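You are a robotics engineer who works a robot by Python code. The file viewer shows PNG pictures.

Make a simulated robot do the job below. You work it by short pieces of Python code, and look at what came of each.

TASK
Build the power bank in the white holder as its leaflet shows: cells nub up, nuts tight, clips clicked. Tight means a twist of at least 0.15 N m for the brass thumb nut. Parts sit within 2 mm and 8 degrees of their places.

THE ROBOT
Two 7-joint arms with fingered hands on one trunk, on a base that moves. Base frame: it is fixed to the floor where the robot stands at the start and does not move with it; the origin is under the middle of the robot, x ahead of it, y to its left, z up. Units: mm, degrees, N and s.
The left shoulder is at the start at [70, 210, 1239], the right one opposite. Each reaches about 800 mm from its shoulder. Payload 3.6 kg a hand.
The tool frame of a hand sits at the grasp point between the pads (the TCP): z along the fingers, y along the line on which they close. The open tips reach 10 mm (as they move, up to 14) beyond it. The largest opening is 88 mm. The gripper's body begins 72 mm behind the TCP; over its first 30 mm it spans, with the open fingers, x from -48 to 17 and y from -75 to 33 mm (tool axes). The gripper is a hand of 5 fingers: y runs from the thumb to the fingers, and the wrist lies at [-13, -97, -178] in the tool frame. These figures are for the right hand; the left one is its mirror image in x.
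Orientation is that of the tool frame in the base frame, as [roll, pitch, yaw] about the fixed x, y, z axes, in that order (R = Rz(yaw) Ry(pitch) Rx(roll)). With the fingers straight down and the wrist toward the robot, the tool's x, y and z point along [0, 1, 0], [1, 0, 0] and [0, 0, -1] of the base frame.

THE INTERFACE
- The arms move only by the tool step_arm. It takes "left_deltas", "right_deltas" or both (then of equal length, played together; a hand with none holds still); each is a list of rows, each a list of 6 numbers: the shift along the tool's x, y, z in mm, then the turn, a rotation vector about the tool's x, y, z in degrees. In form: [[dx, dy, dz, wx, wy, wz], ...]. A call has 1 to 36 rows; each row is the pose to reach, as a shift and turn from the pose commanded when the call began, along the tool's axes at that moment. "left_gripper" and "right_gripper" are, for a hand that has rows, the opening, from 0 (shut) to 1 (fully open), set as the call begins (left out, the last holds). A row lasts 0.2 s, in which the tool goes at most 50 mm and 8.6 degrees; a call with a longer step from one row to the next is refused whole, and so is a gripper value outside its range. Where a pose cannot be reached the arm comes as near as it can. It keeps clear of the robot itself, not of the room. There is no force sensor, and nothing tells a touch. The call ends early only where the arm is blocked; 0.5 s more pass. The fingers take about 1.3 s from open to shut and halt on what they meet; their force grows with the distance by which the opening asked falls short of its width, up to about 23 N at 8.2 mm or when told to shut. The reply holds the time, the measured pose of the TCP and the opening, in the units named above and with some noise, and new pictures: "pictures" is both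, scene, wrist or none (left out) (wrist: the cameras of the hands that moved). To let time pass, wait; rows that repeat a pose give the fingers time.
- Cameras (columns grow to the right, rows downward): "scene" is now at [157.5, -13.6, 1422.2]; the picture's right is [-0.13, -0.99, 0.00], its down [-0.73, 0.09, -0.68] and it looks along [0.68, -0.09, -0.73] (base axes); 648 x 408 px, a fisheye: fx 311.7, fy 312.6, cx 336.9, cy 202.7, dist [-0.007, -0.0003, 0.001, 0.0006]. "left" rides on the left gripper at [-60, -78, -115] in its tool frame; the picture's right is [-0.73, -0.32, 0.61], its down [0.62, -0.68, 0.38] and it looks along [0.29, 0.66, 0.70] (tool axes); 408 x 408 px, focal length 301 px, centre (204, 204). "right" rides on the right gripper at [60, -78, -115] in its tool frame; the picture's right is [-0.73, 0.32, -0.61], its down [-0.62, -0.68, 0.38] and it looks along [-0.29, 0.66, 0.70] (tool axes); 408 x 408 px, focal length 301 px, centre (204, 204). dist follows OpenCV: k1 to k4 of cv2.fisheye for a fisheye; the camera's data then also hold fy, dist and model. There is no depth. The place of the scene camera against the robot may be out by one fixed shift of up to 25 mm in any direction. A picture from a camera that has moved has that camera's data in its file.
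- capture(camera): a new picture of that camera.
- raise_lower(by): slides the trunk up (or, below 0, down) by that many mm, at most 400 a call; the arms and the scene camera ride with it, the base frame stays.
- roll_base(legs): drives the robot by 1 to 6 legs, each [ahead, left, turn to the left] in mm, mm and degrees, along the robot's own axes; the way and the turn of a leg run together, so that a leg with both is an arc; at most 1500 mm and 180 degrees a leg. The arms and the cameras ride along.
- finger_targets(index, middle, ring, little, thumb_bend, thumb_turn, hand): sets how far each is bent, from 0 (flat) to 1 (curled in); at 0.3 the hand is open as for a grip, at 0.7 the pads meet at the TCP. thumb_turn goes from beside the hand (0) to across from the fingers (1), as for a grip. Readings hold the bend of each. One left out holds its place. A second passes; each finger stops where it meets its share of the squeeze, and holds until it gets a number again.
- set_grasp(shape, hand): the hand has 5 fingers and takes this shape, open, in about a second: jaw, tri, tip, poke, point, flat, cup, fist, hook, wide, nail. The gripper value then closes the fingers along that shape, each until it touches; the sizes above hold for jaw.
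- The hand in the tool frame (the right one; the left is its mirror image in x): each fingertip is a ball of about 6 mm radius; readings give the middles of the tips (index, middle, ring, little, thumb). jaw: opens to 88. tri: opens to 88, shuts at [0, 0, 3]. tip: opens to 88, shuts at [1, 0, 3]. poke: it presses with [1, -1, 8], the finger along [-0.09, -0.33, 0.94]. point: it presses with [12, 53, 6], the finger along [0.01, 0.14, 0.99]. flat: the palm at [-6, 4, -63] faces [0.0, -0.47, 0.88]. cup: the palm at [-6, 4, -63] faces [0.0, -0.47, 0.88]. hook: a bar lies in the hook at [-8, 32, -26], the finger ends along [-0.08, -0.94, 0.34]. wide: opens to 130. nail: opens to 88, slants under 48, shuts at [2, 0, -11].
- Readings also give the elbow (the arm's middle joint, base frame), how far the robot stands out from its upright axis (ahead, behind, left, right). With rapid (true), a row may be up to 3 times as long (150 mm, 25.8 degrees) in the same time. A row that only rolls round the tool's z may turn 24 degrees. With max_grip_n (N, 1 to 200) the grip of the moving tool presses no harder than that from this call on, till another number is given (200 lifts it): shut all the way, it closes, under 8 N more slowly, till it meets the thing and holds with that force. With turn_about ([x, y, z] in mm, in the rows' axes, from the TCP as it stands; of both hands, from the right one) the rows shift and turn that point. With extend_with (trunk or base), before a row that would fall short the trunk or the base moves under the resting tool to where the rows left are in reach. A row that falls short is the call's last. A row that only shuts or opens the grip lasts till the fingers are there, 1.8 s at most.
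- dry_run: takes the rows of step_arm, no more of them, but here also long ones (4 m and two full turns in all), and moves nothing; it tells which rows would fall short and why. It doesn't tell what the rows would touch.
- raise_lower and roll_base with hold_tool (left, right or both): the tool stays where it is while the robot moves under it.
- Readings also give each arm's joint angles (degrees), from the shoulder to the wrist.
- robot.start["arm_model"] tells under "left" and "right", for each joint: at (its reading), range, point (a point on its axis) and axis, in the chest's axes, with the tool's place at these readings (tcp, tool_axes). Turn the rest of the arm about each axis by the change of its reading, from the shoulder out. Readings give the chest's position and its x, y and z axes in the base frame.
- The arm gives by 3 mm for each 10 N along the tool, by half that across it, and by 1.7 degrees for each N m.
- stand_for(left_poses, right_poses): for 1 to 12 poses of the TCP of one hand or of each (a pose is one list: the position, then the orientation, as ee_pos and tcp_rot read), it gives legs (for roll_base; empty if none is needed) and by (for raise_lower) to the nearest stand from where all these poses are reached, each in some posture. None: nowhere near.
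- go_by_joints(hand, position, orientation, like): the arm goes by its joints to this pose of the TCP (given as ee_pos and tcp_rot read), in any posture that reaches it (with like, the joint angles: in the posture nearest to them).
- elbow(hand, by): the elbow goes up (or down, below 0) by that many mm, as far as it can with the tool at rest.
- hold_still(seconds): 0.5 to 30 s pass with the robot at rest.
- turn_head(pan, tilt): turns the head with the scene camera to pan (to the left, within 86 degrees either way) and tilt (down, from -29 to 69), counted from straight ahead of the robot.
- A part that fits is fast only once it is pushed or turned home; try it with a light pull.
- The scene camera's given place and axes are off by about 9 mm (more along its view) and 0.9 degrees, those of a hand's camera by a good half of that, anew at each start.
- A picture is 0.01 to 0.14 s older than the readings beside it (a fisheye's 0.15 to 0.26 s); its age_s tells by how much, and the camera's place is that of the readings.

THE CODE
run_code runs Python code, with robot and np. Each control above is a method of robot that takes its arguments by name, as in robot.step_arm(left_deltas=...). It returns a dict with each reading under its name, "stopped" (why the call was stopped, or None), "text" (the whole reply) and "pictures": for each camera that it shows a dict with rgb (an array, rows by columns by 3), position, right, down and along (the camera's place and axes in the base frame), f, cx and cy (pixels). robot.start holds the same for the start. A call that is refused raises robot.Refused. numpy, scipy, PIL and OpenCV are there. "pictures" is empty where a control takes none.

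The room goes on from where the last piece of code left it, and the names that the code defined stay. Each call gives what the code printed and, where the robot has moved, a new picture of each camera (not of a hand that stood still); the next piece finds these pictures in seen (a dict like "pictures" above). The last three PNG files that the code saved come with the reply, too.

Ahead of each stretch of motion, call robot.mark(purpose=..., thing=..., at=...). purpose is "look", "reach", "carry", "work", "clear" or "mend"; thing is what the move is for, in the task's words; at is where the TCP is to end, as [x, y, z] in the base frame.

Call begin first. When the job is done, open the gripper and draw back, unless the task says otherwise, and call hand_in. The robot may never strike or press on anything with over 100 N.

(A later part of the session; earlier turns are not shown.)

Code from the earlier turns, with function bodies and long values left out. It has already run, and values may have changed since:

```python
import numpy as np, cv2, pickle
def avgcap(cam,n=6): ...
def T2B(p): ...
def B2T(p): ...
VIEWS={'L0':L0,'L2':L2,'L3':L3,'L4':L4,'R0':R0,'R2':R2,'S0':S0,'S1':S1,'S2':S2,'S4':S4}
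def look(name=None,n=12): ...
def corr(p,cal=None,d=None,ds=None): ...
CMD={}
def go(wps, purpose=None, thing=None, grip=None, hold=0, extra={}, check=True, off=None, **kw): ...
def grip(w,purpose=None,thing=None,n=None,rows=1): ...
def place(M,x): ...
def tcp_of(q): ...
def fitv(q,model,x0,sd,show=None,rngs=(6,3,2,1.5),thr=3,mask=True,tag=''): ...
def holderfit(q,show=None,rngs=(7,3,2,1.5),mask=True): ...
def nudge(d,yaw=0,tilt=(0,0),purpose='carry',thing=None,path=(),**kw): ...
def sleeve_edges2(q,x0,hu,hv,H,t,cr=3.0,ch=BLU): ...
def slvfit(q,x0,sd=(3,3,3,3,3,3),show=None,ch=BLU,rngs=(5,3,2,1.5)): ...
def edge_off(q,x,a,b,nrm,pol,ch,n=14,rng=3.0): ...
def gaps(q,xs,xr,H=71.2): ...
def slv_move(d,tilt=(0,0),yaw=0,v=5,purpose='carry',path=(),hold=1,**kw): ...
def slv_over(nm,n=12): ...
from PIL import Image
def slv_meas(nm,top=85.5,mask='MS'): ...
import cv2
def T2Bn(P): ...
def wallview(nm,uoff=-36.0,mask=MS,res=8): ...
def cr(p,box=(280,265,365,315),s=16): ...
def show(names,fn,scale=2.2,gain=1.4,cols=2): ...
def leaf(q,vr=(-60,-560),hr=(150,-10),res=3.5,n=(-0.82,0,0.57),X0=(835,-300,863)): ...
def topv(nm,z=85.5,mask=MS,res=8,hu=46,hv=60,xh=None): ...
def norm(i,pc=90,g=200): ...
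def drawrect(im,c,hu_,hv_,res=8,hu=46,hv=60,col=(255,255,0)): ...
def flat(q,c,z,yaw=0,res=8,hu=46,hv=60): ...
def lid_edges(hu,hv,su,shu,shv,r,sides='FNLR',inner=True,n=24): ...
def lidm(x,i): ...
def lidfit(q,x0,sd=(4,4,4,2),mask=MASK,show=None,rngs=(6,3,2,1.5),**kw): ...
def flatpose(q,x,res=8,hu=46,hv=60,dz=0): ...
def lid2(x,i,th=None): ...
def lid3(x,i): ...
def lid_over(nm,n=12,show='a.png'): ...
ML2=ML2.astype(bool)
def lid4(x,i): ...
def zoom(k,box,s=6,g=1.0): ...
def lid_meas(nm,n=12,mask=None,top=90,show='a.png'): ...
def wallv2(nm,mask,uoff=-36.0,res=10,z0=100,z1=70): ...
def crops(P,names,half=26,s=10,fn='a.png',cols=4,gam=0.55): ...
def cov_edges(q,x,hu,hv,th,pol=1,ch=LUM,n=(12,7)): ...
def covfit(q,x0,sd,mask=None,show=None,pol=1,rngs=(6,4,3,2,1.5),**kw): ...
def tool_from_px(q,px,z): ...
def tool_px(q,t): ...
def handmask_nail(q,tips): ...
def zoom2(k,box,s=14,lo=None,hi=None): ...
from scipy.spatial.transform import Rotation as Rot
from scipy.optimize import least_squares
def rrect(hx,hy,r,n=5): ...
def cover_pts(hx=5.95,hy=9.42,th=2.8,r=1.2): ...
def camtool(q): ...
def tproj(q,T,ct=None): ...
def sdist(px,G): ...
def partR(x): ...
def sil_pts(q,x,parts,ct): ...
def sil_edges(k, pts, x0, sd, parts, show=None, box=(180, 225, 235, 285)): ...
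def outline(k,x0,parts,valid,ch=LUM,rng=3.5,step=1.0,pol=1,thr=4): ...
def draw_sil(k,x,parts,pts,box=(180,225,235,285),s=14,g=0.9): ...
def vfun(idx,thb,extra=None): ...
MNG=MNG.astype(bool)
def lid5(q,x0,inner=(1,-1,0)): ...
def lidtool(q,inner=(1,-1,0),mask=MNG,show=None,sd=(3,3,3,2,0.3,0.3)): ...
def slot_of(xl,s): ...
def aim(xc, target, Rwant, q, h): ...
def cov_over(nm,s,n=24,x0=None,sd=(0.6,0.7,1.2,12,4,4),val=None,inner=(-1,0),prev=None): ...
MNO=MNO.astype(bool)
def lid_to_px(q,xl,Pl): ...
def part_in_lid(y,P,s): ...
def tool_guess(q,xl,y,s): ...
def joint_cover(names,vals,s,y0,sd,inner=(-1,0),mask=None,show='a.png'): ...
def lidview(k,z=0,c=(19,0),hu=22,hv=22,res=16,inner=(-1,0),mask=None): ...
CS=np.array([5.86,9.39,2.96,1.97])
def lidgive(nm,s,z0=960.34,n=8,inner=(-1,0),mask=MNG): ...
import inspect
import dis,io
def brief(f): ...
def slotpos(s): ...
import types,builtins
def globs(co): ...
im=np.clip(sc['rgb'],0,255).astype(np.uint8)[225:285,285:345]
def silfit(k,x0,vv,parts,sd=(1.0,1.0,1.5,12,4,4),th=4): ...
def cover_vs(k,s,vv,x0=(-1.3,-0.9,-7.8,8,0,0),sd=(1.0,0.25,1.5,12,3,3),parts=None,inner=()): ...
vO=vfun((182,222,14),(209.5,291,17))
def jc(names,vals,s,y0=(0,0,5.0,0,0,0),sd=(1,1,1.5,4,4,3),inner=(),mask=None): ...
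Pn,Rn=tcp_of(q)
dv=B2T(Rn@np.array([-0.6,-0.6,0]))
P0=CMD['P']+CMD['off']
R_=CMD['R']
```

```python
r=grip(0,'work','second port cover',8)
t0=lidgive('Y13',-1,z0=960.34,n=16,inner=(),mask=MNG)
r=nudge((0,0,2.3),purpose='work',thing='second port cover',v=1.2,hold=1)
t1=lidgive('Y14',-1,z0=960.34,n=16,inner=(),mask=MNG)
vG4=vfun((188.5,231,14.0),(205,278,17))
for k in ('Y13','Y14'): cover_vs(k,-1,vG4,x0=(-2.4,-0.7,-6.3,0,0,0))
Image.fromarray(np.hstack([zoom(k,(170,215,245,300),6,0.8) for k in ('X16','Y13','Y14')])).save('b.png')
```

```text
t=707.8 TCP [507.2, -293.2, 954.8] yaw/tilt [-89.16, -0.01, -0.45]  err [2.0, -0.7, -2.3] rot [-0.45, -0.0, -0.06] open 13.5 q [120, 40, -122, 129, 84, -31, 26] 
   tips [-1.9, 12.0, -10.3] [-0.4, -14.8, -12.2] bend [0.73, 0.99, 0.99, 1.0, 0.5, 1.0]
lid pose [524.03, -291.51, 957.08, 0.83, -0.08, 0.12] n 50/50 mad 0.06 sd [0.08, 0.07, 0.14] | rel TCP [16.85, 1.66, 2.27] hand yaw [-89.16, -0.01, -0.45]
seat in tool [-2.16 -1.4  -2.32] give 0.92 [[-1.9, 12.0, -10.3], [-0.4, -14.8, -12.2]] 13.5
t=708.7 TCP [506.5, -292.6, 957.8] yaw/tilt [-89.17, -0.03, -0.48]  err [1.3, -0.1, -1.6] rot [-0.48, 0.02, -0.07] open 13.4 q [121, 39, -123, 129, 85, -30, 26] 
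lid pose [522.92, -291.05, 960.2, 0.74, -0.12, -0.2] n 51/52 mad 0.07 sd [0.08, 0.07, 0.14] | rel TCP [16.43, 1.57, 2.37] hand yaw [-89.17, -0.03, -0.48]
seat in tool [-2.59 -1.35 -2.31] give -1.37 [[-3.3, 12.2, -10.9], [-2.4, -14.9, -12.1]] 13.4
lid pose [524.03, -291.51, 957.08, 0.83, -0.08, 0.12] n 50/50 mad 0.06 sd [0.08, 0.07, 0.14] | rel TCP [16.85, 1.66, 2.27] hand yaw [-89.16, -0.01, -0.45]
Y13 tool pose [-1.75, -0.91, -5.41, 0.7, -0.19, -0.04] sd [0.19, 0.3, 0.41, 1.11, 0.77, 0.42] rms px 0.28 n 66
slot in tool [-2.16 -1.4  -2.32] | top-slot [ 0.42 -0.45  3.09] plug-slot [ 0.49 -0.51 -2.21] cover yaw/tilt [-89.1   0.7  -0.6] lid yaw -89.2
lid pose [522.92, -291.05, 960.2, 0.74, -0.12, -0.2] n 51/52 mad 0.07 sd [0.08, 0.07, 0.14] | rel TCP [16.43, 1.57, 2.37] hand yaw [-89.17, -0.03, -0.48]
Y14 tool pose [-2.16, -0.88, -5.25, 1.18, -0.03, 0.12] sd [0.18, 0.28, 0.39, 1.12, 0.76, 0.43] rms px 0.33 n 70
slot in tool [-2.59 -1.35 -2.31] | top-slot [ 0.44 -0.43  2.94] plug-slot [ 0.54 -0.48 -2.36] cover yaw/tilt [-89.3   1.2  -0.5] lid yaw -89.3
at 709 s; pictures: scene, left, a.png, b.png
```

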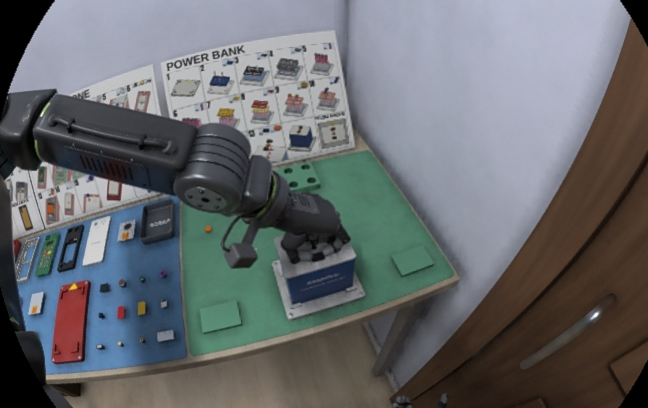

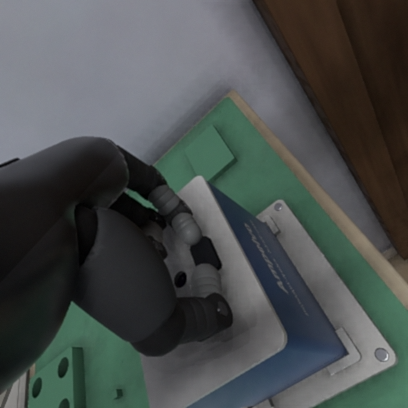

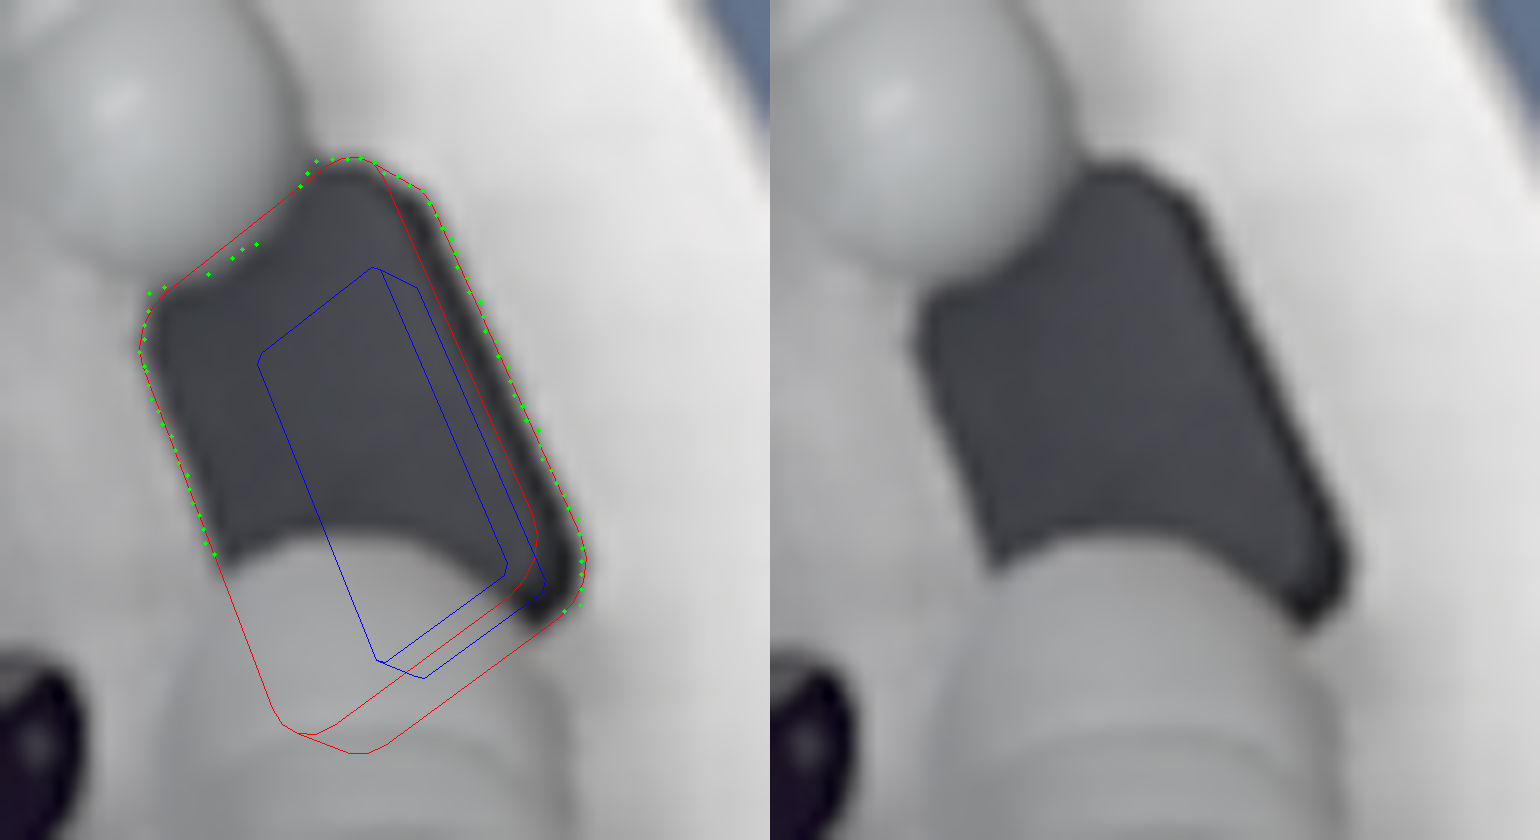

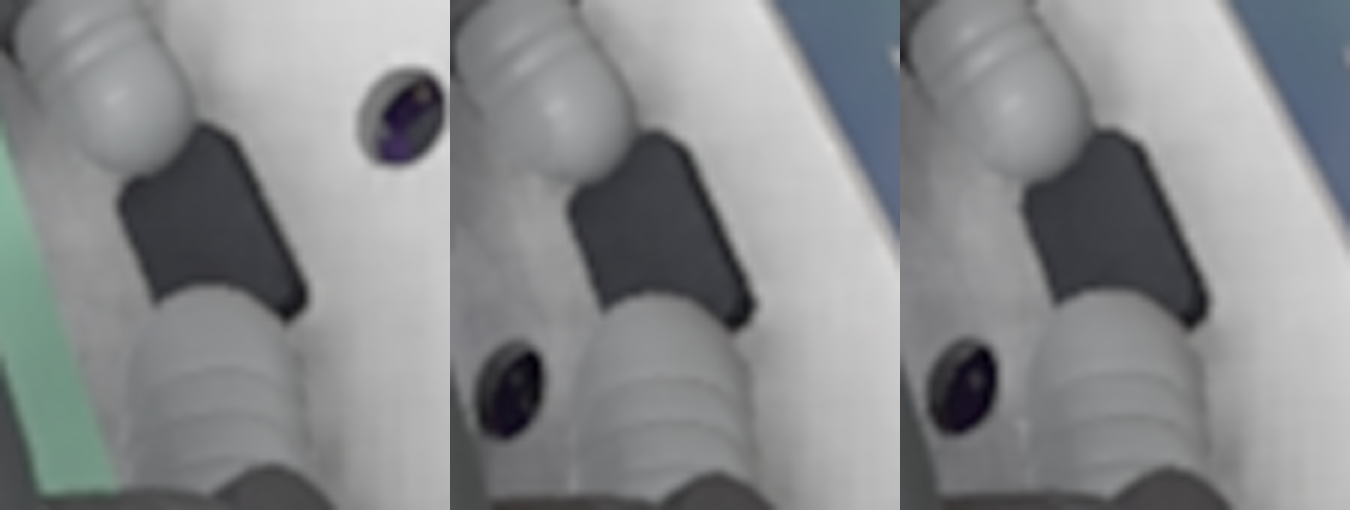

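```python
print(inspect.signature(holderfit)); brief(holderfit); brief(lid_meas); brief(slv_meas)
A_=VIEWS['Y13']['rgb'].astype(np.float32); B_=VIEWS['Y14']['rgb'].astype(np.float32)
df=np.clip(128+4*(B_-A_),0,255).astype(np.uint8)
Image.fromarray(df).resize((1020,1020),Image.BICUBIC).save('a.png')
A_=VIEWS['X15']['rgb'].astype(np.float32); B_=VIEWS['X16']['rgb'].astype(np.float32)
df=np.clip(128+4*(B_-A_),0,255).astype(np.uint8)
Image.fromarray(df).resize((1020,1020),Image.BICUBIC).save('b.png')
Image.fromarray(np.hstack([zoom(k,(250,180,408,408),4.5 if False else 4,0.8) for k in ('Y13','Y14')])).save('c.png')
```

```text
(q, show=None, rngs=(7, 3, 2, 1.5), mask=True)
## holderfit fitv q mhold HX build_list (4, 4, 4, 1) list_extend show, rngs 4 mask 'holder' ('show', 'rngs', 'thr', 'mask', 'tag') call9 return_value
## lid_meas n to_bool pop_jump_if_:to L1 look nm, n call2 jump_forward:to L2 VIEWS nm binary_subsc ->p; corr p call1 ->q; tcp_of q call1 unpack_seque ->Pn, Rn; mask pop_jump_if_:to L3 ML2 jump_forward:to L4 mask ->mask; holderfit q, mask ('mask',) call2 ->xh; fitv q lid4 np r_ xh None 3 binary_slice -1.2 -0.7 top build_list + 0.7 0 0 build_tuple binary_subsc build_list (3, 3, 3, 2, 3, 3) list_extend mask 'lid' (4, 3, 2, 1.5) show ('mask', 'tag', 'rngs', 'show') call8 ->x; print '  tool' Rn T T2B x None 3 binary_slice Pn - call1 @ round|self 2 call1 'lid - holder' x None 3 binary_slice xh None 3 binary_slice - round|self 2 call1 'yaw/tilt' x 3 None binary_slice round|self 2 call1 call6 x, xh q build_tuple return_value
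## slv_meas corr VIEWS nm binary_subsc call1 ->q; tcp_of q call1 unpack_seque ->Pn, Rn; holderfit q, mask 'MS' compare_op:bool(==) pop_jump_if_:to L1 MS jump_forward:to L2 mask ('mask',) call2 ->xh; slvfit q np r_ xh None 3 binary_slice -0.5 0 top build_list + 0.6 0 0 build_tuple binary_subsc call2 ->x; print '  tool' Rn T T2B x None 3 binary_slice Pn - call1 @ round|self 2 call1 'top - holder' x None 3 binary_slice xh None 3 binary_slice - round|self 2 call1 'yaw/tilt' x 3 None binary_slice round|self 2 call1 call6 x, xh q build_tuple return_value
at 709 s; pictures: a.png, b.png, c.png
```

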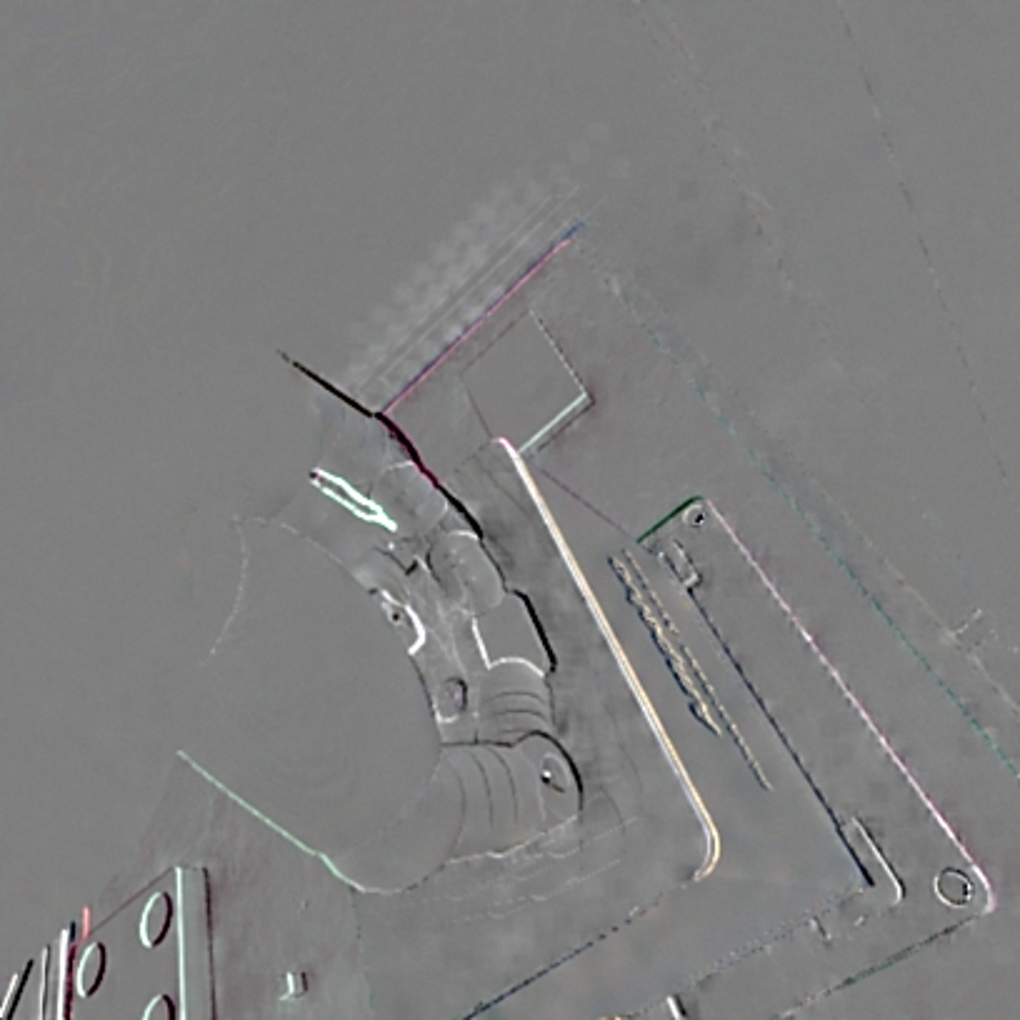

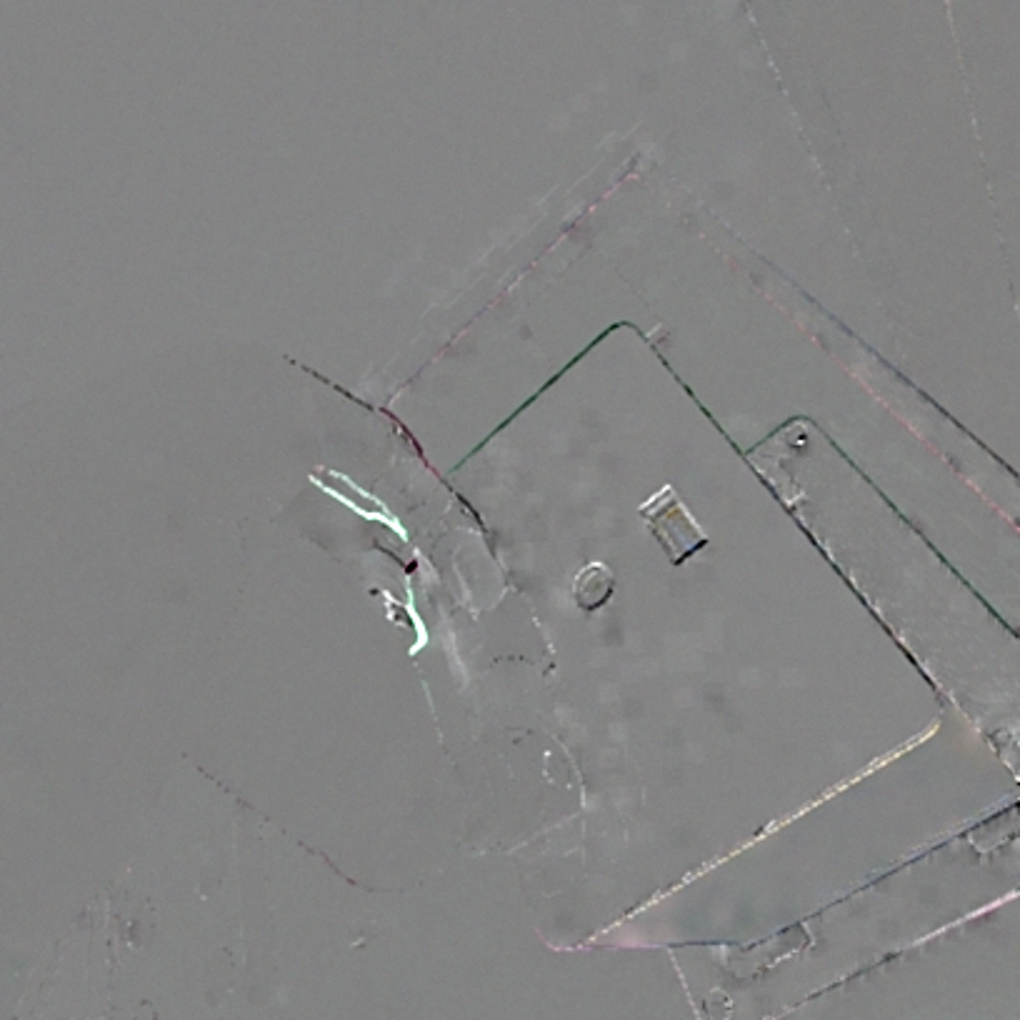

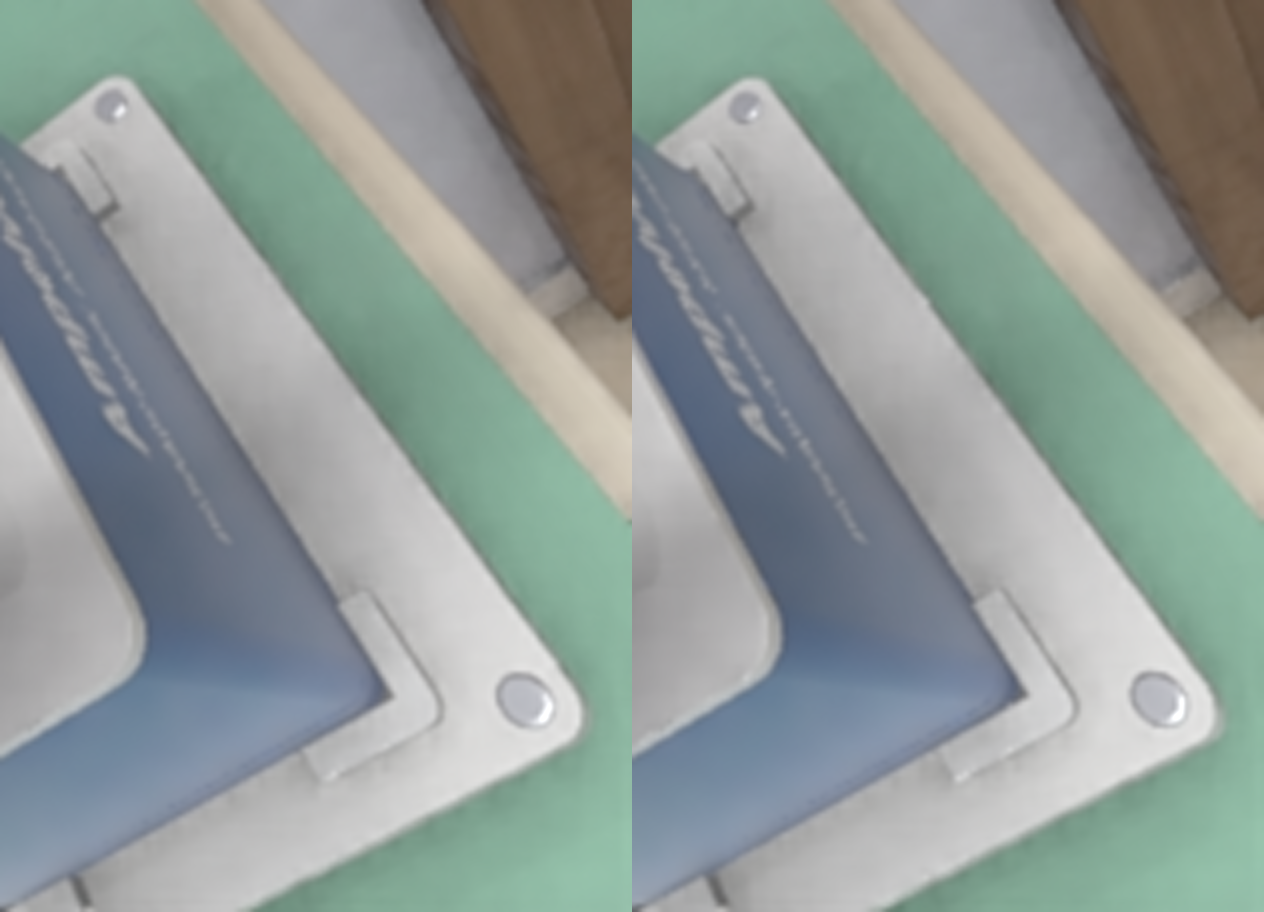

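```python
for k in ('X14','X16','Y9','Y12','Y13','Y14'):
    qq=corr(VIEWS[k]); Pk,Rk=tcp_of(qq)
    import contextlib
    with contextlib.redirect_stdout(io.StringIO()):
        xh=holderfit(qq,mask=MNO|MNG); xlk=lidtool(qq,inner=() if k[0]=='Y' else (-1,0),mask=MNO|MNG)
    print(k,'holder in tool',(Rk.T@T2B(xh[:3]-Pk)).round(2),'lid-holder',(xlk[:3]-xh[:3]).round(2),'yaw',xlk[3].round(2),xh[3].round(2))
```

```text
X14 holder in tool [-21.65  -0.73  84.31] lid-holder [-0.01  0.04 87.82] yaw 0.86 0.41
X16 holder in tool [-21.55  -1.3   85.12] lid-holder [-0.15 -0.12 87.68] yaw 0.85 0.39
Y9 holder in tool [16.08 -2.97 90.54] lid-holder [ 0.01 -0.18 87.41] yaw 0.96 0.52
Y12 holder in tool [16.84 -1.21 84.56] lid-holder [-0.05  0.18 87.41] yaw 0.85 0.48
Y13 holder in tool [16.9  -1.73 84.94] lid-holder [-0.02  0.34 87.23] yaw 0.83 0.48
Y14 holder in tool [16.79 -1.55 86.26] lid-holder [-0.31  0.51 88.64] yaw 0.73 0.51
at 709 s; pictures: none, as the robot has not moved
```

```python
look('Y14b',32)
def gray(k): return VIEWS[k]['rgb'].astype(np.float32).mean(2)
def flow(k0,k1,c,h=9,ch=None):
    from scipy import ndimage as ndi
    I0=gray(k0); I1=gray(k1); I0=ndi.gaussian_filter(I0,0.8); I1=ndi.gaussian_filter(I1,0.8)
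    ys,xs=np.mgrid[c[1]-h:c[1]+h+1,c[0]-h:c[0]+h+1].astype(float)
    T_=ndi.map_coordinates(I0,[ys,xs],order=3,mode='nearest')
    def f_(z): return (z[2]*ndi.map_coordinates(I1,[ys+z[1],xs+z[0]],order=3,mode='nearest')+z[3]-T_).ravel()
    so=least_squares(f_,[0,0,1,0]); J=so.jac; cv=np.linalg.inv(J.T@J)*np.mean(so.fun**2)*6
    return so.x[:2],np.sqrt(np.diag(cv))[:2]
feat={'screwR':((278,207),6),'screwL':((381,355),8),'bracketL':((352,358),10),'rackhole':((62,367),10),'rackhole2':((37,387),10),'stub':((118,394),7),'rest':((232,160),8),'restTop':((213,127),8),'tablecorner':((232,94),9),
      'lidcornerL':((284,340),9),'lidcornerR':((200,179),7),'hole':((181,278),8),'textA':((282,285),9),'textmid':((262,255),9),'text2':((298,302),8),'textend':((249,229),7),'sleeve foot L':((345,351),5)}
for n_,(c_,h_) in feat.items():
    f1,s1=flow('Y13','Y14',c_,h_); f2,s2=flow('Y13','Y14b',c_,h_); f3,s3=flow('Y12','Y13',c_,h_)
    print('%-14s'%n_,c_,'13->14',f1.round(2),s1.round(2),' 13->14b',f2.round(2),' 12->13',f3.round(2))
im=zoom('Y14b',(0,0,408,408),2.5 if False else 2,0.8)
for n_,(c_,h_) in feat.items(): cv2.rectangle(im,(2*(c_[0]-h_),2*(c_[1]-h_)),(2*(c_[0]+h_),2*(c_[1]+h_)),(255,0,0),1)
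Image.fromarray(im).save('a.png')
```

```text
Traceback (most recent call last):
  File "code331", line 14, in <module>
    f1,s1=flow('Y13','Y14',c_,h_); f2,s2=flow('Y13','Y14b',c_,h_); f3,s3=flow('Y12','Y13',c_,h_)
          ~~~~^^^^^^^^^^^^^^^^^^^
  File "code331", line 9, in flow
    so=least_squares(f_,[0,0,1,0]); J=so.jac; cv=np.linalg.inv(J.T@J)*np.mean(so.fun**2)*6
                                                 ~~~~~~~~~~~~~^^^^^^^
numpy.linalg.LinAlgError: Singular matrix
at 709 s; pictures: none, as the robot has not moved
```

```python
def flow(k0,k1,c,h=9):
    from scipy import ndimage as ndi
    I0=ndi.gaussian_filter(gray(k0).astype(float),0.8); I1=ndi.gaussian_filter(gray(k1).astype(float),0.8)
    ys,xs=np.mgrid[c[1]-h:c[1]+h+1,c[0]-h:c[0]+h+1].astype(float)
    C1=ndi.spline_filter(I1,3)
    T_=ndi.map_coordinates(I0,[ys,xs],order=1,mode='nearest')
    def f_(z): return (z[2]*ndi.map_coordinates(C1,[ys+z[1],xs+z[0]],order=3,mode='nearest',prefilter=False)+z[3]-T_).ravel()
    so=least_squares(f_,[0.01,0.01,1,0.01]); J=so.jac; cv=np.linalg.pinv(J.T@J)*np.mean(so.fun**2)*6
    return so.x[:2],np.sqrt(np.diag(cv))[:2]
FL13={}
for n_,(c_,h_) in feat.items():
    f1,s1=flow('Y13','Y14',c_,h_); f2,s2=flow('Y13','Y14b',c_,h_); f3,s3=flow('Y12','Y13',c_,h_); FL13[n_]=f2
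    print('%-14s'%n_,c_,'13->14',f1.round(2),s1.round(2),' 13->14b',f2.round(2),' 12->13',f3.round(2))
im=zoom('Y14b',(0,0,408,408),2,0.8)
for n_,(c_,h_) in feat.items(): cv2.rectangle(im,(2*(c_[0]-h_),2*(c_[1]-h_)),(2*(c_[0]+h_),2*(c_[1]+h_)),(255,0,0),1)
Image.fromarray(im).save('a.png')
```

```text
screwR         (278, 207) 13->14 [0.56 0.54] [0.06 0.07]  13->14b [0.56 0.54]  12->13 [0.49 0.56]
screwL         (381, 355) 13->14 [ 0.45 -0.31] [0.04 0.04]  13->14b [ 0.44 -0.31]  12->13 [0.59 0.88]
bracketL       (352, 358) 13->14 [ 0.68 -0.38] [0.03 0.04]  13->14b [ 0.68 -0.38]  12->13 [0.5  0.92]
rackhole       (62, 367) 13->14 [ 1.18 -0.13] [0.02 0.03]  13->14b [ 1.18 -0.13]  12->13 [0.49 0.45]
rackhole2      (37, 387) 13->14 [ 1.12 -0.05] [0.02 0.05]  13->14b [ 1.11 -0.05]  12->13 [0.47 0.46]
stub           (118, 394) 13->14 [ 1.22 -0.35] [0.03 0.04]  13->14b [ 1.22 -0.35]  12->13 [0.55 0.48]
rest           (232, 160) 13->14 [0.71 0.32] [0.05 0.06]  13->14b [0.7  0.32]  12->13 [0.24 0.51]
restTop        (213, 127) 13->14 [0.6  0.61] [0.04 0.06]  13->14b [0.6  0.62]  12->13 [0.3  0.45]
tablecorner    (232, 94) 13->14 [0.35 0.47] [0.05 0.05]  13->14b [0.35 0.47]  12->13 [0.37 0.45]
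lidcornerL     (284, 340) 13->14 [ 0.98 -0.49] [0.04 0.09]  13->14b [ 0.98 -0.49]  12->13 [1.51 2.1 ]
lidcornerR     (200, 179) 13->14 [ 0.87 -0.37] [0.05 0.06]  13->14b [ 0.87 -0.37]  12->13 [0.65 1.37]
hole           (181, 278) 13->14 [ 0.5  -0.53] [0.03 0.05]  13->14b [ 0.5  -0.53]  12->13 [0.87 2.13]
textA          (282, 285) 13->14 [1.04 0.11] [0.03 0.04]  13->14b [1.04 0.1 ]  12->13 [0.72 1.02]
textmid        (262, 255) 13->14 [1.11 0.36] [0.06 0.08]  13->14b [1.11 0.35]  12->13 [0.63 0.96]
text2          (298, 302) 13->14 [ 0.99 -0.02] [0.07 0.12]  13->14b [ 0.99 -0.01]  12->13 [ 0.07 -0.01]
textend        (249, 229) 13->14 [0.96 0.32] [0.05 0.07]  13->14b [0.96 0.31]  12->13 [0.62 0.81]
sleeve foot L  (345, 351) 13->14 [ 0.65 -0.44] [0.03 0.03]  13->14b [ 0.65 -0.44]  12->13 [0.47 0.83]
at 709 s; pictures: a.png
```

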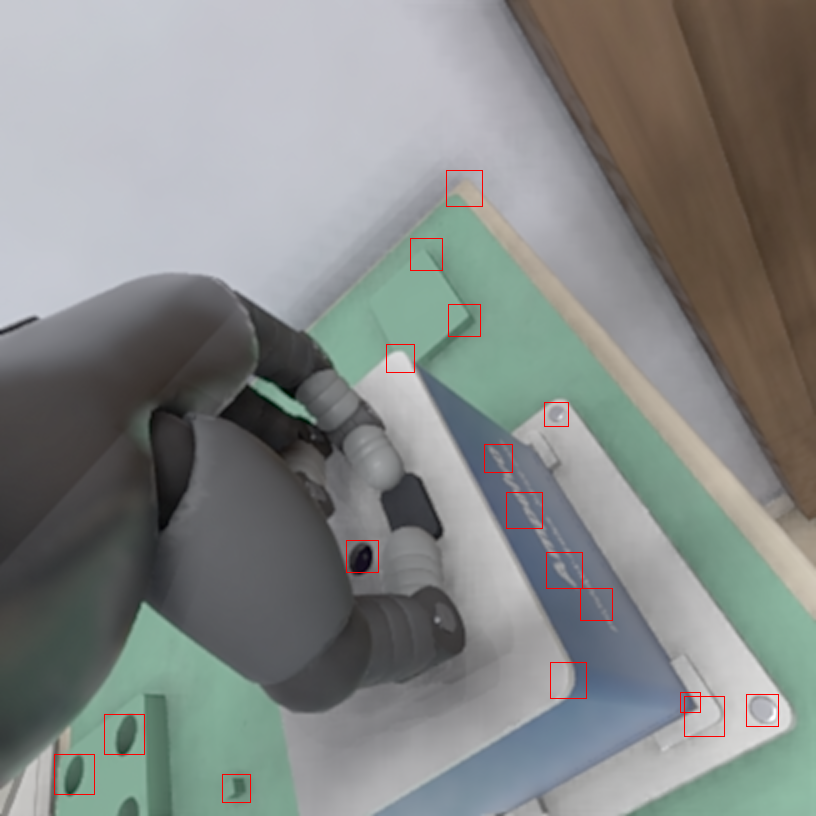

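```python
q13=corr(VIEWS['Y13']); P13,R13=tcp_of(q13)
with contextlib.redirect_stdout(io.StringIO()): xl13=lidtool(q13,inner=(),mask=MNO|MNG)
Cc=np.array(q13['position'],float); Rc_=np.array([q13['right'],q13['down'],q13['along']],float); f_=q13['f']; cx_,cy_=q13['cx'],q13['cy']
Ct=B2T(Cc); M_=np.array([B2T(v_) for v_ in Rc_])  # camera axes in table frame
print(Ct,np.linalg.norm(M_,axis=1))
def rayT(c): return M_.T@np.array([(c[0]-cx_)/f_,(c[1]-cy_)/f_,1])
def onZ(c,z): d_=rayT(c); return Ct+d_*(z-Ct[2])/d_[2]
def onU(c,u): d_=rayT(c); return Ct+d_*(u-Ct[0])/d_[0]
zl=xl13[2]; zh=zl-87.6
X3={'screwR':onZ(feat['screwR'][0],zh),'screwL':onZ(feat['screwL'][0],zh),'bracketL':onZ(feat['bracketL'][0],zh+4),'rackhole':onZ(feat['rackhole'][0],zh+8),'rackhole2':onZ(feat['rackhole2'][0],zh+8),'stub':onZ(feat['stub'][0],zh-5),'rest':onZ(feat['rest'][0],zh-3),'restTop':onZ(feat['restTop'][0],zh-3),'tablecorner':onZ(feat['tablecorner'][0],zh-9)}
XL={n_:onZ(feat[n_][0],zl) for n_ in('lidcornerL','lidcornerR','hole')}
XS={n_:onU(feat[n_][0],xl13[0]-36.3) for n_ in('textA','textmid','text2','textend')}
def pj(X,m):
    Y=Rot.from_rotvec(m[3:],degrees=True).as_matrix().T@(X-Ct-m[:3]); Y=M_@Y; return np.array([Y[0]/Y[2],Y[1]/Y[2]])*f_
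so=least_squares(lambda m: np.r_[np.concatenate([(pj(X,m)-pj(X,np.zeros(6))-FL13[n_])/0.06 for n_,X in X3.items()]),m[3:]/0.1],np.zeros(6)+1e-3)
m=so.x; print('camera motion',m.round(3),'res',so.fun[:-3].round(1))
for n_,X in {**XL,**XS}.items():
    e_=FL13[n_]-(pj(X,m)-pj(X,np.zeros(6)))
    up=pj(X+[0,0,1],m)-pj(X,m); fu=pj(X+[1,0,0],m)-pj(X,m)
    print('%-12s'%n_,X.round(0),'excess px',e_.round(2),'per mm up',up.round(2),'per mm u',fu.round(2),'-> rise %.2f'%(e_@up/(up@up)))
```

```text
[ 446.57787981 -213.4323509  1071.57145699] [1. 1. 1.]
camera motion [ 0.202 -0.114  1.596  0.093  0.028 -0.021] res [ 1.8 -1.6  0.  -0.6 -0.6  0.6 -0.7  0.5  0.6 -1.5  0.3  1.3 -1.5  2.6 -1.2 -2.2  1.3  1.1]
lidcornerL   [ 488. -242.  957.] excess px [-0.95 -0.47] per mm up [-1.11 -0.2 ] per mm u [-2.19  1.29] -> rise 0.90
lidcornerR   [ 490. -338.  957.] excess px [-0.66 -1.26] per mm up [-1.05 -0.77] per mm u [-1.26  1.09] -> rise 0.99
hole         [ 523. -292.  957.] excess px [-1.47 -0.95] per mm up [-1.27 -0.43] per mm u [-1.39  1.05] -> rise 1.26
textA        [ 488. -274.  923.] excess px [-0.23 -0.18] per mm up [-0.81 -0.39] per mm u [-1.57  1.03] -> rise 0.31
textmid      [ 488. -291.  929.] excess px [-0.21 -0.12] per mm up [-0.86 -0.5 ] per mm u [-1.46  1.04] -> rise 0.25
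text2        [ 488. -266.  912.] excess px [-0.13 -0.15] per mm up [-0.73 -0.31] per mm u [-1.57  0.98] -> rise 0.23
textend      [ 488. -311.  927.] excess px [-0.28 -0.26] per mm up [-0.84 -0.56] per mm u [-1.32  0.99] -> rise 0.37
at 709 s; pictures: none, as the robot has not moved
```

```python
Image.fromarray(np.vstack([np.hstack([zoom(k,(240,290,310,375),7,0.8) for k in ('Y12','Y13','Y14b')]),np.hstack([zoom(k,(185,165,255,250),7,0.8) for k in ('Y12','Y13','Y14b')])])).save('a.png')
sc=avgcap('scene',24)[0]; VIEWS['SCY14']=sc
ims=[]
for k in ('SCY4','SCY14'):
    im=np.clip(VIEWS[k]['rgb'],0,255).astype(np.uint8)[225:325,265:375]
    ims.append(np.array(Image.fromarray(im).resize((770,700),Image.BICUBIC)))
Image.fromarray(np.hstack(ims)).save('b.png')
for k in ['W%d'%i for i in range(3,15)]+['X%d'%i for i in range(4,17)]+['Y%d'%i for i in range(4,15)]:
    if k not in VIEWS: continue
    qq=corr(VIEWS[k]); Pk,Rk=tcp_of(qq)
    try:
        with contextlib.redirect_stdout(io.StringIO()):
            mk=(MNO|MNG) if k[0]!='W' else ML2
            xh=holderfit(qq,mask=mk); xlk=lidtool(qq,inner=() if k[0]=='Y' else (-1,0),mask=mk)
        print(k,'TCP',Pk.round(1),'open',VIEWS[k]['open'],'holder z in tool %.2f'%(Rk.T@T2B(xh[:3]-Pk))[2],'lid-holder',(xlk[:3]-xh[:3]).round(2),'tilt',xlk[4:].round(2))
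    except Exception as e: print(k,'fail')
```

```text
W3 TCP [ 608.9 -165.3  879.3] open 59.1 holder z in tool 18.19 lid-holder [-0.69  0.95 90.17] tilt [0. 0.]
W4 TCP [ 609.7 -166.5  894.1] open 56.8 holder z in tool 32.89 lid-holder [-0.19  1.54 89.94] tilt [0. 0.]
W5 TCP [ 519.3 -295.3  978.1] open 56.5 holder z in tool 107.73 lid-holder [-1.86 -0.12 99.17] tilt [-0.62 -0.61]
W6 TCP [ 522.5 -295.2  969.2] open 20.4 holder z in tool 98.96 lid-holder [-0.52 -0.07 88.64] tilt [0.36 0.28]
W7 TCP [ 522.5 -295.2  969.2] open 20.4 holder z in tool 98.98 lid-holder [-0.6  -0.09 88.71] tilt [0.33 0.21]
W8 TCP [ 519.8 -295.4  968.8] open 0.0 holder z in tool 98.26 lid-holder [-0.19 -0.09 87.8 ] tilt [0.06 0.11]
W9 TCP [ 519.5 -295.4  969.3] open 0.0 holder z in tool 97.69 lid-holder [-0.09 -0.21 87.71] tilt [0.1  0.18]
W10 TCP [ 520.9 -293.2  966.6] open 80.6 holder z in tool 95.66 lid-holder [ 0.03 -0.03 87.69] tilt [0.14 0.08]
W11 TCP [ 520.9 -293.7  968.4] open 61.2 holder z in tool 96.93 lid-holder [-0.08 -0.23 87.82] tilt [0.19 0.01]
W12 TCP [ 520.3 -294.4  968.3] open 62.4 holder z in tool 97.66 lid-holder [-0.15 -0.13 87.78] tilt [0.12 0.09]
W13 TCP [ 521.8 -294.1  971.6] open 28.4 holder z in tool 99.82 lid-holder [-0.3  -0.14 87.9 ] tilt [ 0.11 -0.11]
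W14 TCP [ 526.5 -287.1  992.6] open 81.3 holder z in tool 121.76 lid-holder [-0.14 -0.05 87.83] tilt [-0.04  0.12]
X4 TCP [ 544.9 -292.3  966.9] open 11.9 holder z in tool 96.02 lid-holder [ 0.12  0.04 87.54] tilt [-0.08  0.23]
X5 TCP [ 544.9 -291.1  972. ] open 12.0 holder z in tool 92.15 lid-holder [ 2.53 -1.03 74.88] tilt [-0.12 -0.01]
X6 TCP [ 541.8 -293.7  960. ] open 12.0 holder z in tool 89.64 lid-holder [ 0.17 -0.11 87.22] tilt [-0.19 -0.  ]
X7 TCP [ 541.5 -293.4  957.5] open 13.0 holder z in tool 87.44 lid-holder [ 0.09 -0.12 87.1 ] tilt [-0.41 -0.25]
X8 TCP [ 540.4 -293.9  957.3] open 13.0 holder z in tool 86.92 lid-holder [ 0.4  -0.16 86.93] tilt [-0.45 -0.17]
X9 TCP [ 541.8 -293.3  957.1] open 29.1 holder z in tool 86.94 lid-holder [ 0.22 -0.19 86.94] tilt [-0.52 -0.35]
X10 TCP [ 542.9 -292.6  964.9] open 29.1 holder z in tool 93.66 lid-holder [-0.08 -0.09 87.5 ] tilt [-0.07  0.21]
X11 TCP [ 544.2 -293.5  963. ] open 0.0 holder z in tool 92.14 lid-holder [ 0.07 -0.13 87.55] tilt [-0.05  0.22]
X12 TCP [ 545.3 -292.2  957.3] open 0.0 holder z in tool 86.68 lid-holder [-0.09  0.11 87.72] tilt [0.02 0.16]
X13 TCP [ 544.9 -292.3  956.6] open 0.0 holder z in tool 86.05 lid-holder [-0.09 -0.01 87.78] tilt [0.11 0.19]
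X14 TCP [ 546.3 -292.7  954.1] open 28.0 holder z in tool 84.31 lid-holder [-0.01  0.04 87.82] tilt [0.06 0.07]
X15 TCP [ 544.8 -292.2  956.6] open 14.0 holder z in tool 84.77 lid-holder [-0.08 -0.27 87.52] tilt [0.06 0.09]
X16 TCP [ 544.6 -292.4  956.7] open 13.6 holder z in tool 85.12 lid-holder [-0.15 -0.12 87.68] tilt [0.09 0.05]
Y4 TCP [ 505.8 -293.1  966.9] open 13.6 holder z in tool 96.12 lid-holder [ 0.09 -0.06 87.42] tilt [-0.09  0.1 ]
Y5 TCP [ 504.4 -290.9  957. ] open 13.0 holder z in tool 84.35 lid-holder [-0.03 -0.22 87.43] tilt [0.03 0.18]
Y6 TCP [ 505.5 -292.4  954.9] open 12.9 holder z in tool 81.90 lid-holder [-0.03 -0.11 87.63] tilt [0.02 0.14]
Y7 TCP [ 505.1 -292.3  954.5] open 12.8 holder z in tool 81.32 lid-holder [-0.01 -0.09 87.4 ] tilt [-0.1   0.04]
Y8 TCP [ 503.7 -292.4  955.1] open 31.3 holder z in tool 80.87 lid-holder [-0.07 -0.01 87.46] tilt [-0.07  0.13]
Y9 TCP [ 507.5 -294.3  961.6] open 27.7 holder z in tool 90.54 lid-holder [ 0.01 -0.18 87.41] tilt [-0.07  0.05]
Y10 TCP [ 506.4 -294.2  956.8] open 0.0 holder z in tool 86.26 lid-holder [-0.1  -0.   87.48] tilt [0.03 0.02]
Y11 TCP [ 506.2 -294.   956.4] open 0.0 holder z in tool 85.69 lid-holder [-0.1  -0.   87.13] tilt [-0.03 -0.01]
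Y12 TCP [ 506.7 -292.7  955.9] open 27.4 holder z in tool 84.56 lid-holder [-0.05  0.18 87.41] tilt [-0.1  0.2]
Y13 TCP [ 507.2 -293.2  954.8] open 13.5 holder z in tool 84.94 lid-holder [-0.02  0.34 87.23] tilt [-0.09  0.12]
Y14 TCP [ 506.5 -292.6  957.8] open 13.4 holder z in tool 86.26 lid-holder [-0.31  0.51 88.64] tilt [-0.13 -0.18]
at 709 s; pictures: a.png, b.png
```

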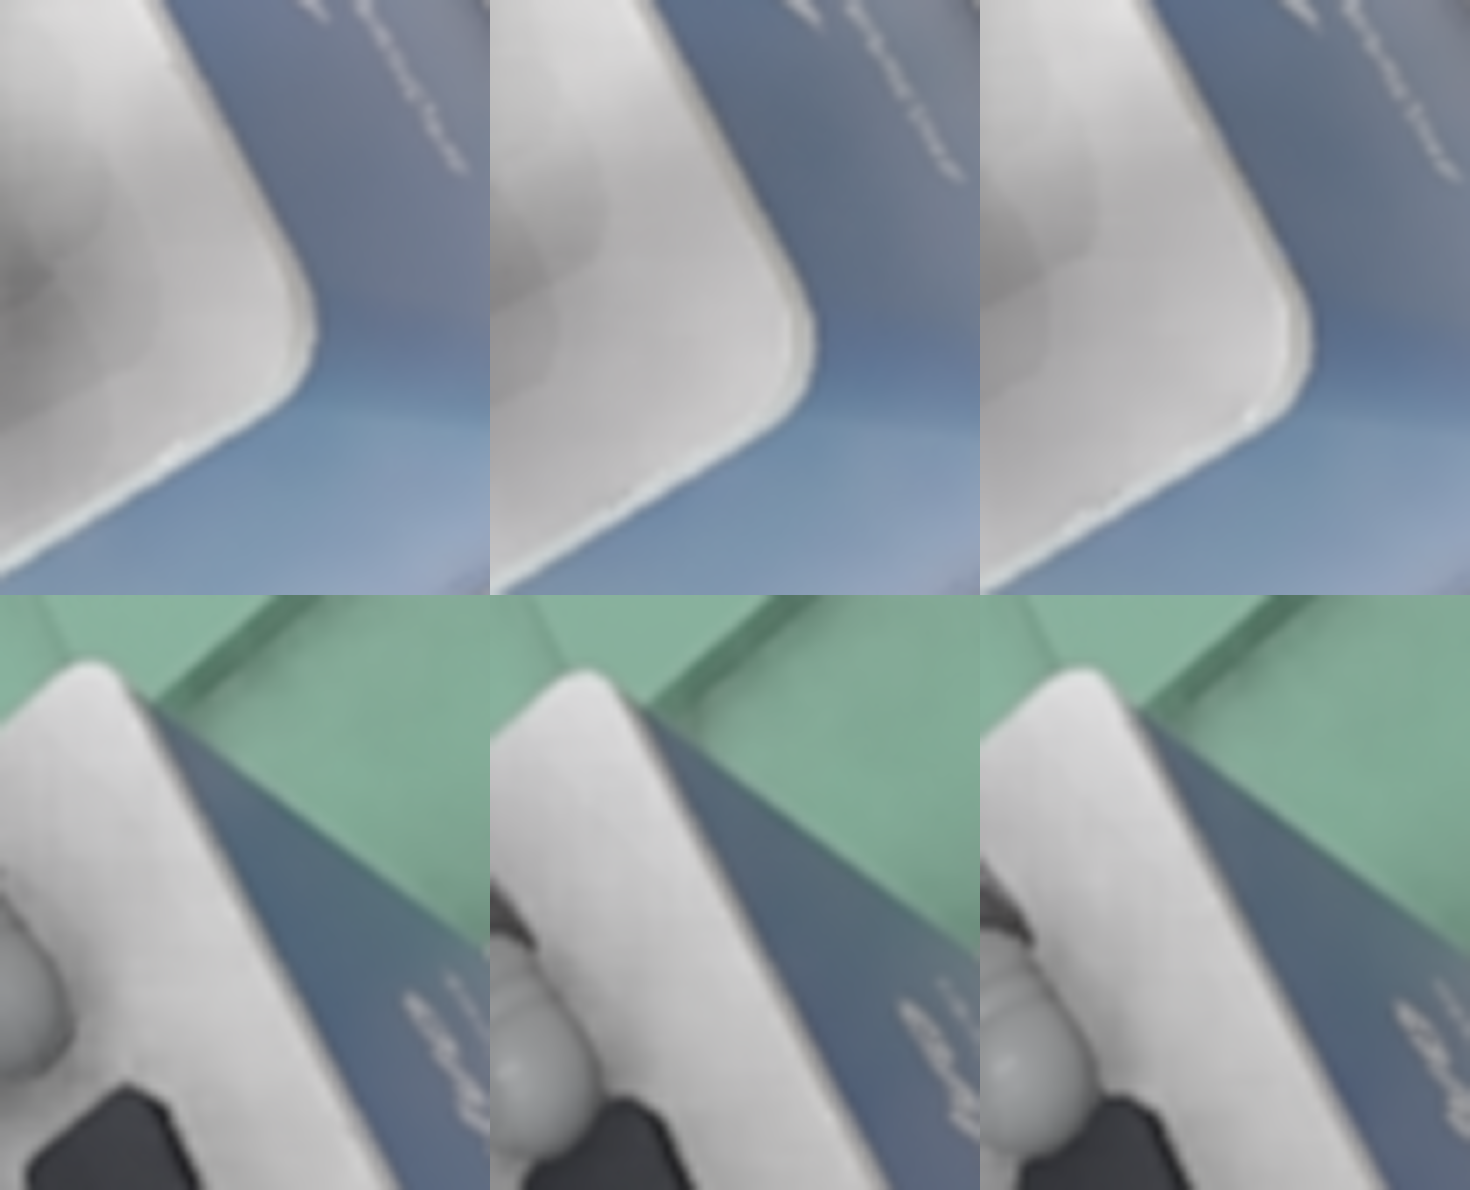

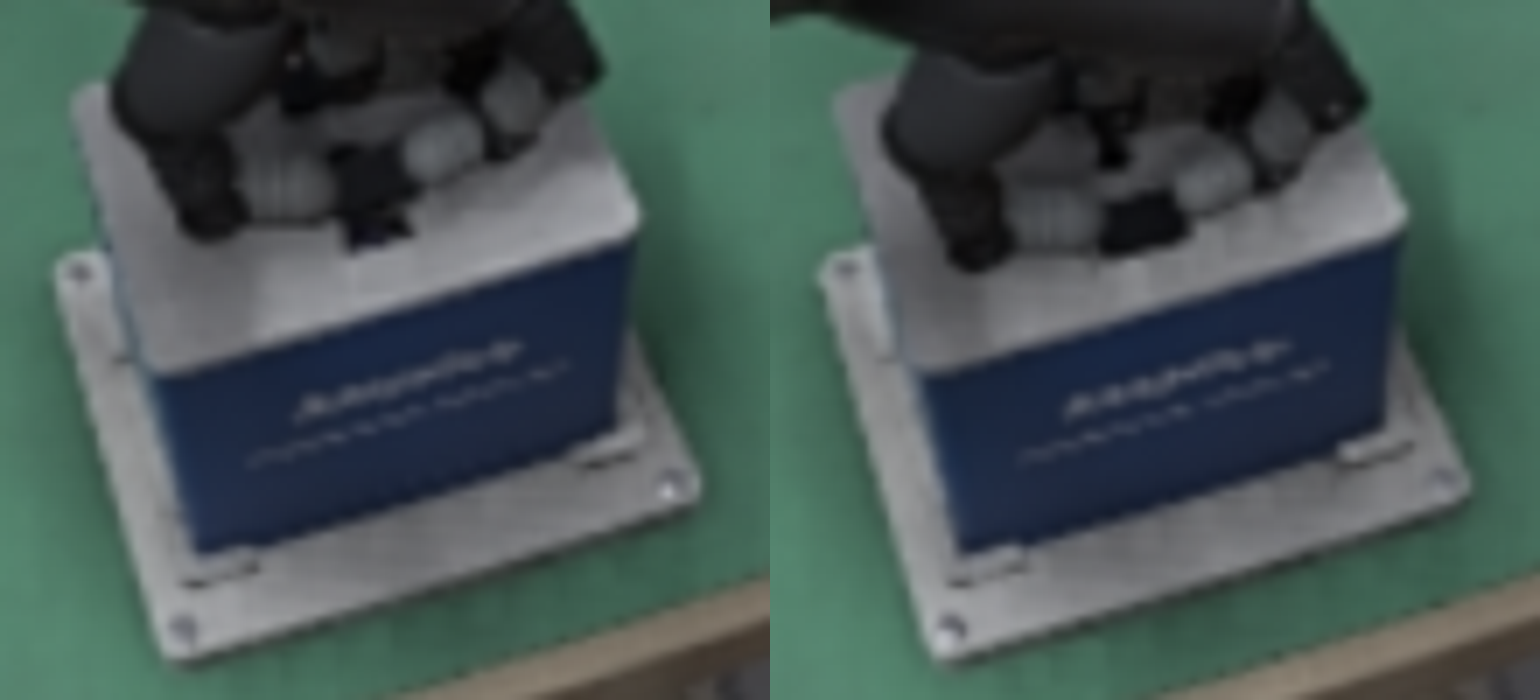

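```python
def chain(k,n=16,inner=(),mask=None,show=None,guess=None):
    if n: look(k,n)
    qq=corr(VIEWS[k]); Pk,Rk=tcp_of(qq); mk=(MNO|MNG) if mask is None else mask
    with contextlib.redirect_stdout(io.StringIO()):
        xh=holderfit(qq,mask=mk)
        x0=np.r_[xh[:3]+[0,0,87.6],0.9,0,0] if guess is None else np.r_[xh[:3]+guess[:3],guess[3:]]
        for it in range(2):
            M=lid5(qq,x0,inner)
            x0=fitv(qq,lambda x_:place(M,x_),x0,[3,3,4,2,4,4],mask=mk,tag='lid',rngs=(8,4,2,1.5),show=show)
    print(k,'CMDz %.2f'%CMD['P'][2],'holder z in tool %.2f'%(Rk.T@T2B(xh[:3]-Pk))[2],'| lid-holder',(x0[:3]-xh[:3]).round(2),'yaw/tilt',x0[3:].round(2),'| open',VIEWS[k]['open'])
    return x0,xh,qq
for k in ('Y12','Y13','Y14b'): chain(k,0)
r=nudge((0,0,4.0),purpose='mend',thing='white lid',v=1.5,hold=1)
xl,xh,q=chain('Y15',24,show='c.png',guess=np.array([0,0,91.5,0.9,0,0]))
Image.fromarray(np.hstack([zoom(k,(150,150,330,400),4,0.8) for k in ('Y14b','Y15')])).save('b.png')
```

```text
Traceback (most recent call last):
  File "code335", line 12, in <module>
    for k in ('Y12','Y13','Y14b'): chain(k,0)
                                   ~~~~~^^^^^
  File "code335", line 9, in chain
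    x0=fitv(qq,lambda x_:place(M,x_),x0,[3,3,4,2,4,4],mask=mk,tag='lid',rngs=(8,4,2,1.5),show=show)
  File "code55", line 6, in fitv
    x,info=efit([q],model,x0,sd,rngs=rngs,thr=thr,show=show); Pn,Rn=tcp_of(q)
           ~~~~^^^^^^^^^^^^^^^^^^^^^^^^^^^^^^^^^^^^^^^^^^^^^
TypeError: chain.<locals>.<lambda>() takes 1 positional argument but 2 were given
at 709 s; pictures: none, as the robot has not moved
```

```python
co=[c for c in lidtool.__code__.co_consts if isinstance(c,types.CodeType)][0]; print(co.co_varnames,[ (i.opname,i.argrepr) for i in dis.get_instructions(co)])
def chain(k,n=16,inner=(),mask=None,show=None,guess=None):
    if n: look(k,n)
    qq=corr(VIEWS[k]); Pk,Rk=tcp_of(qq); mk=(MNO|MNG) if mask is None else mask
    with contextlib.redirect_stdout(io.StringIO()):
        xh=holderfit(qq,mask=mk)
        x0=np.r_[xh[:3]+[0,0,87.6],0.9,0,0] if guess is None else np.r_[xh[:3]+guess[:3],guess[3:]]
        for it in range(2):
            M=lid5(qq,x0,inner)
            x0=fitv(qq,lambda x_,p_: place(M,x_),x0,[3,3,4,2,4,4],mask=mk,tag='lid',rngs=(8,4,2,1.5),show=show)
    print(k,'CMDz %.2f'%CMD['P'][2],'holder z in tool %.2f'%(Rk.T@T2B(xh[:3]-Pk))[2],'| lid-holder',(x0[:3]-xh[:3]).round(2),'yaw/tilt',x0[3:].round(2),'| open',VIEWS[k]['open'])
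    return x0,xh,qq
for k in ('Y12','Y13','Y14b'): chain(k,0)
```

```text
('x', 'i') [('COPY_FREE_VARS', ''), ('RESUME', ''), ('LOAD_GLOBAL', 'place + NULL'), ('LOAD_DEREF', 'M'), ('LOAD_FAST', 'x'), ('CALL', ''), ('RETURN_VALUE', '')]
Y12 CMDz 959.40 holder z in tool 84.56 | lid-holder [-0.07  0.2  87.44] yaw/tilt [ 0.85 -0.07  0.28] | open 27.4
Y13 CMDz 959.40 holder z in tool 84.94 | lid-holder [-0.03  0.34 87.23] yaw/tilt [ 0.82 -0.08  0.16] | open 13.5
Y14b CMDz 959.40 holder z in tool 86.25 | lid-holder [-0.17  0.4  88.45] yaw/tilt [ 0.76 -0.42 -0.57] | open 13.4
at 709 s; pictures: none, as the robot has not moved
```

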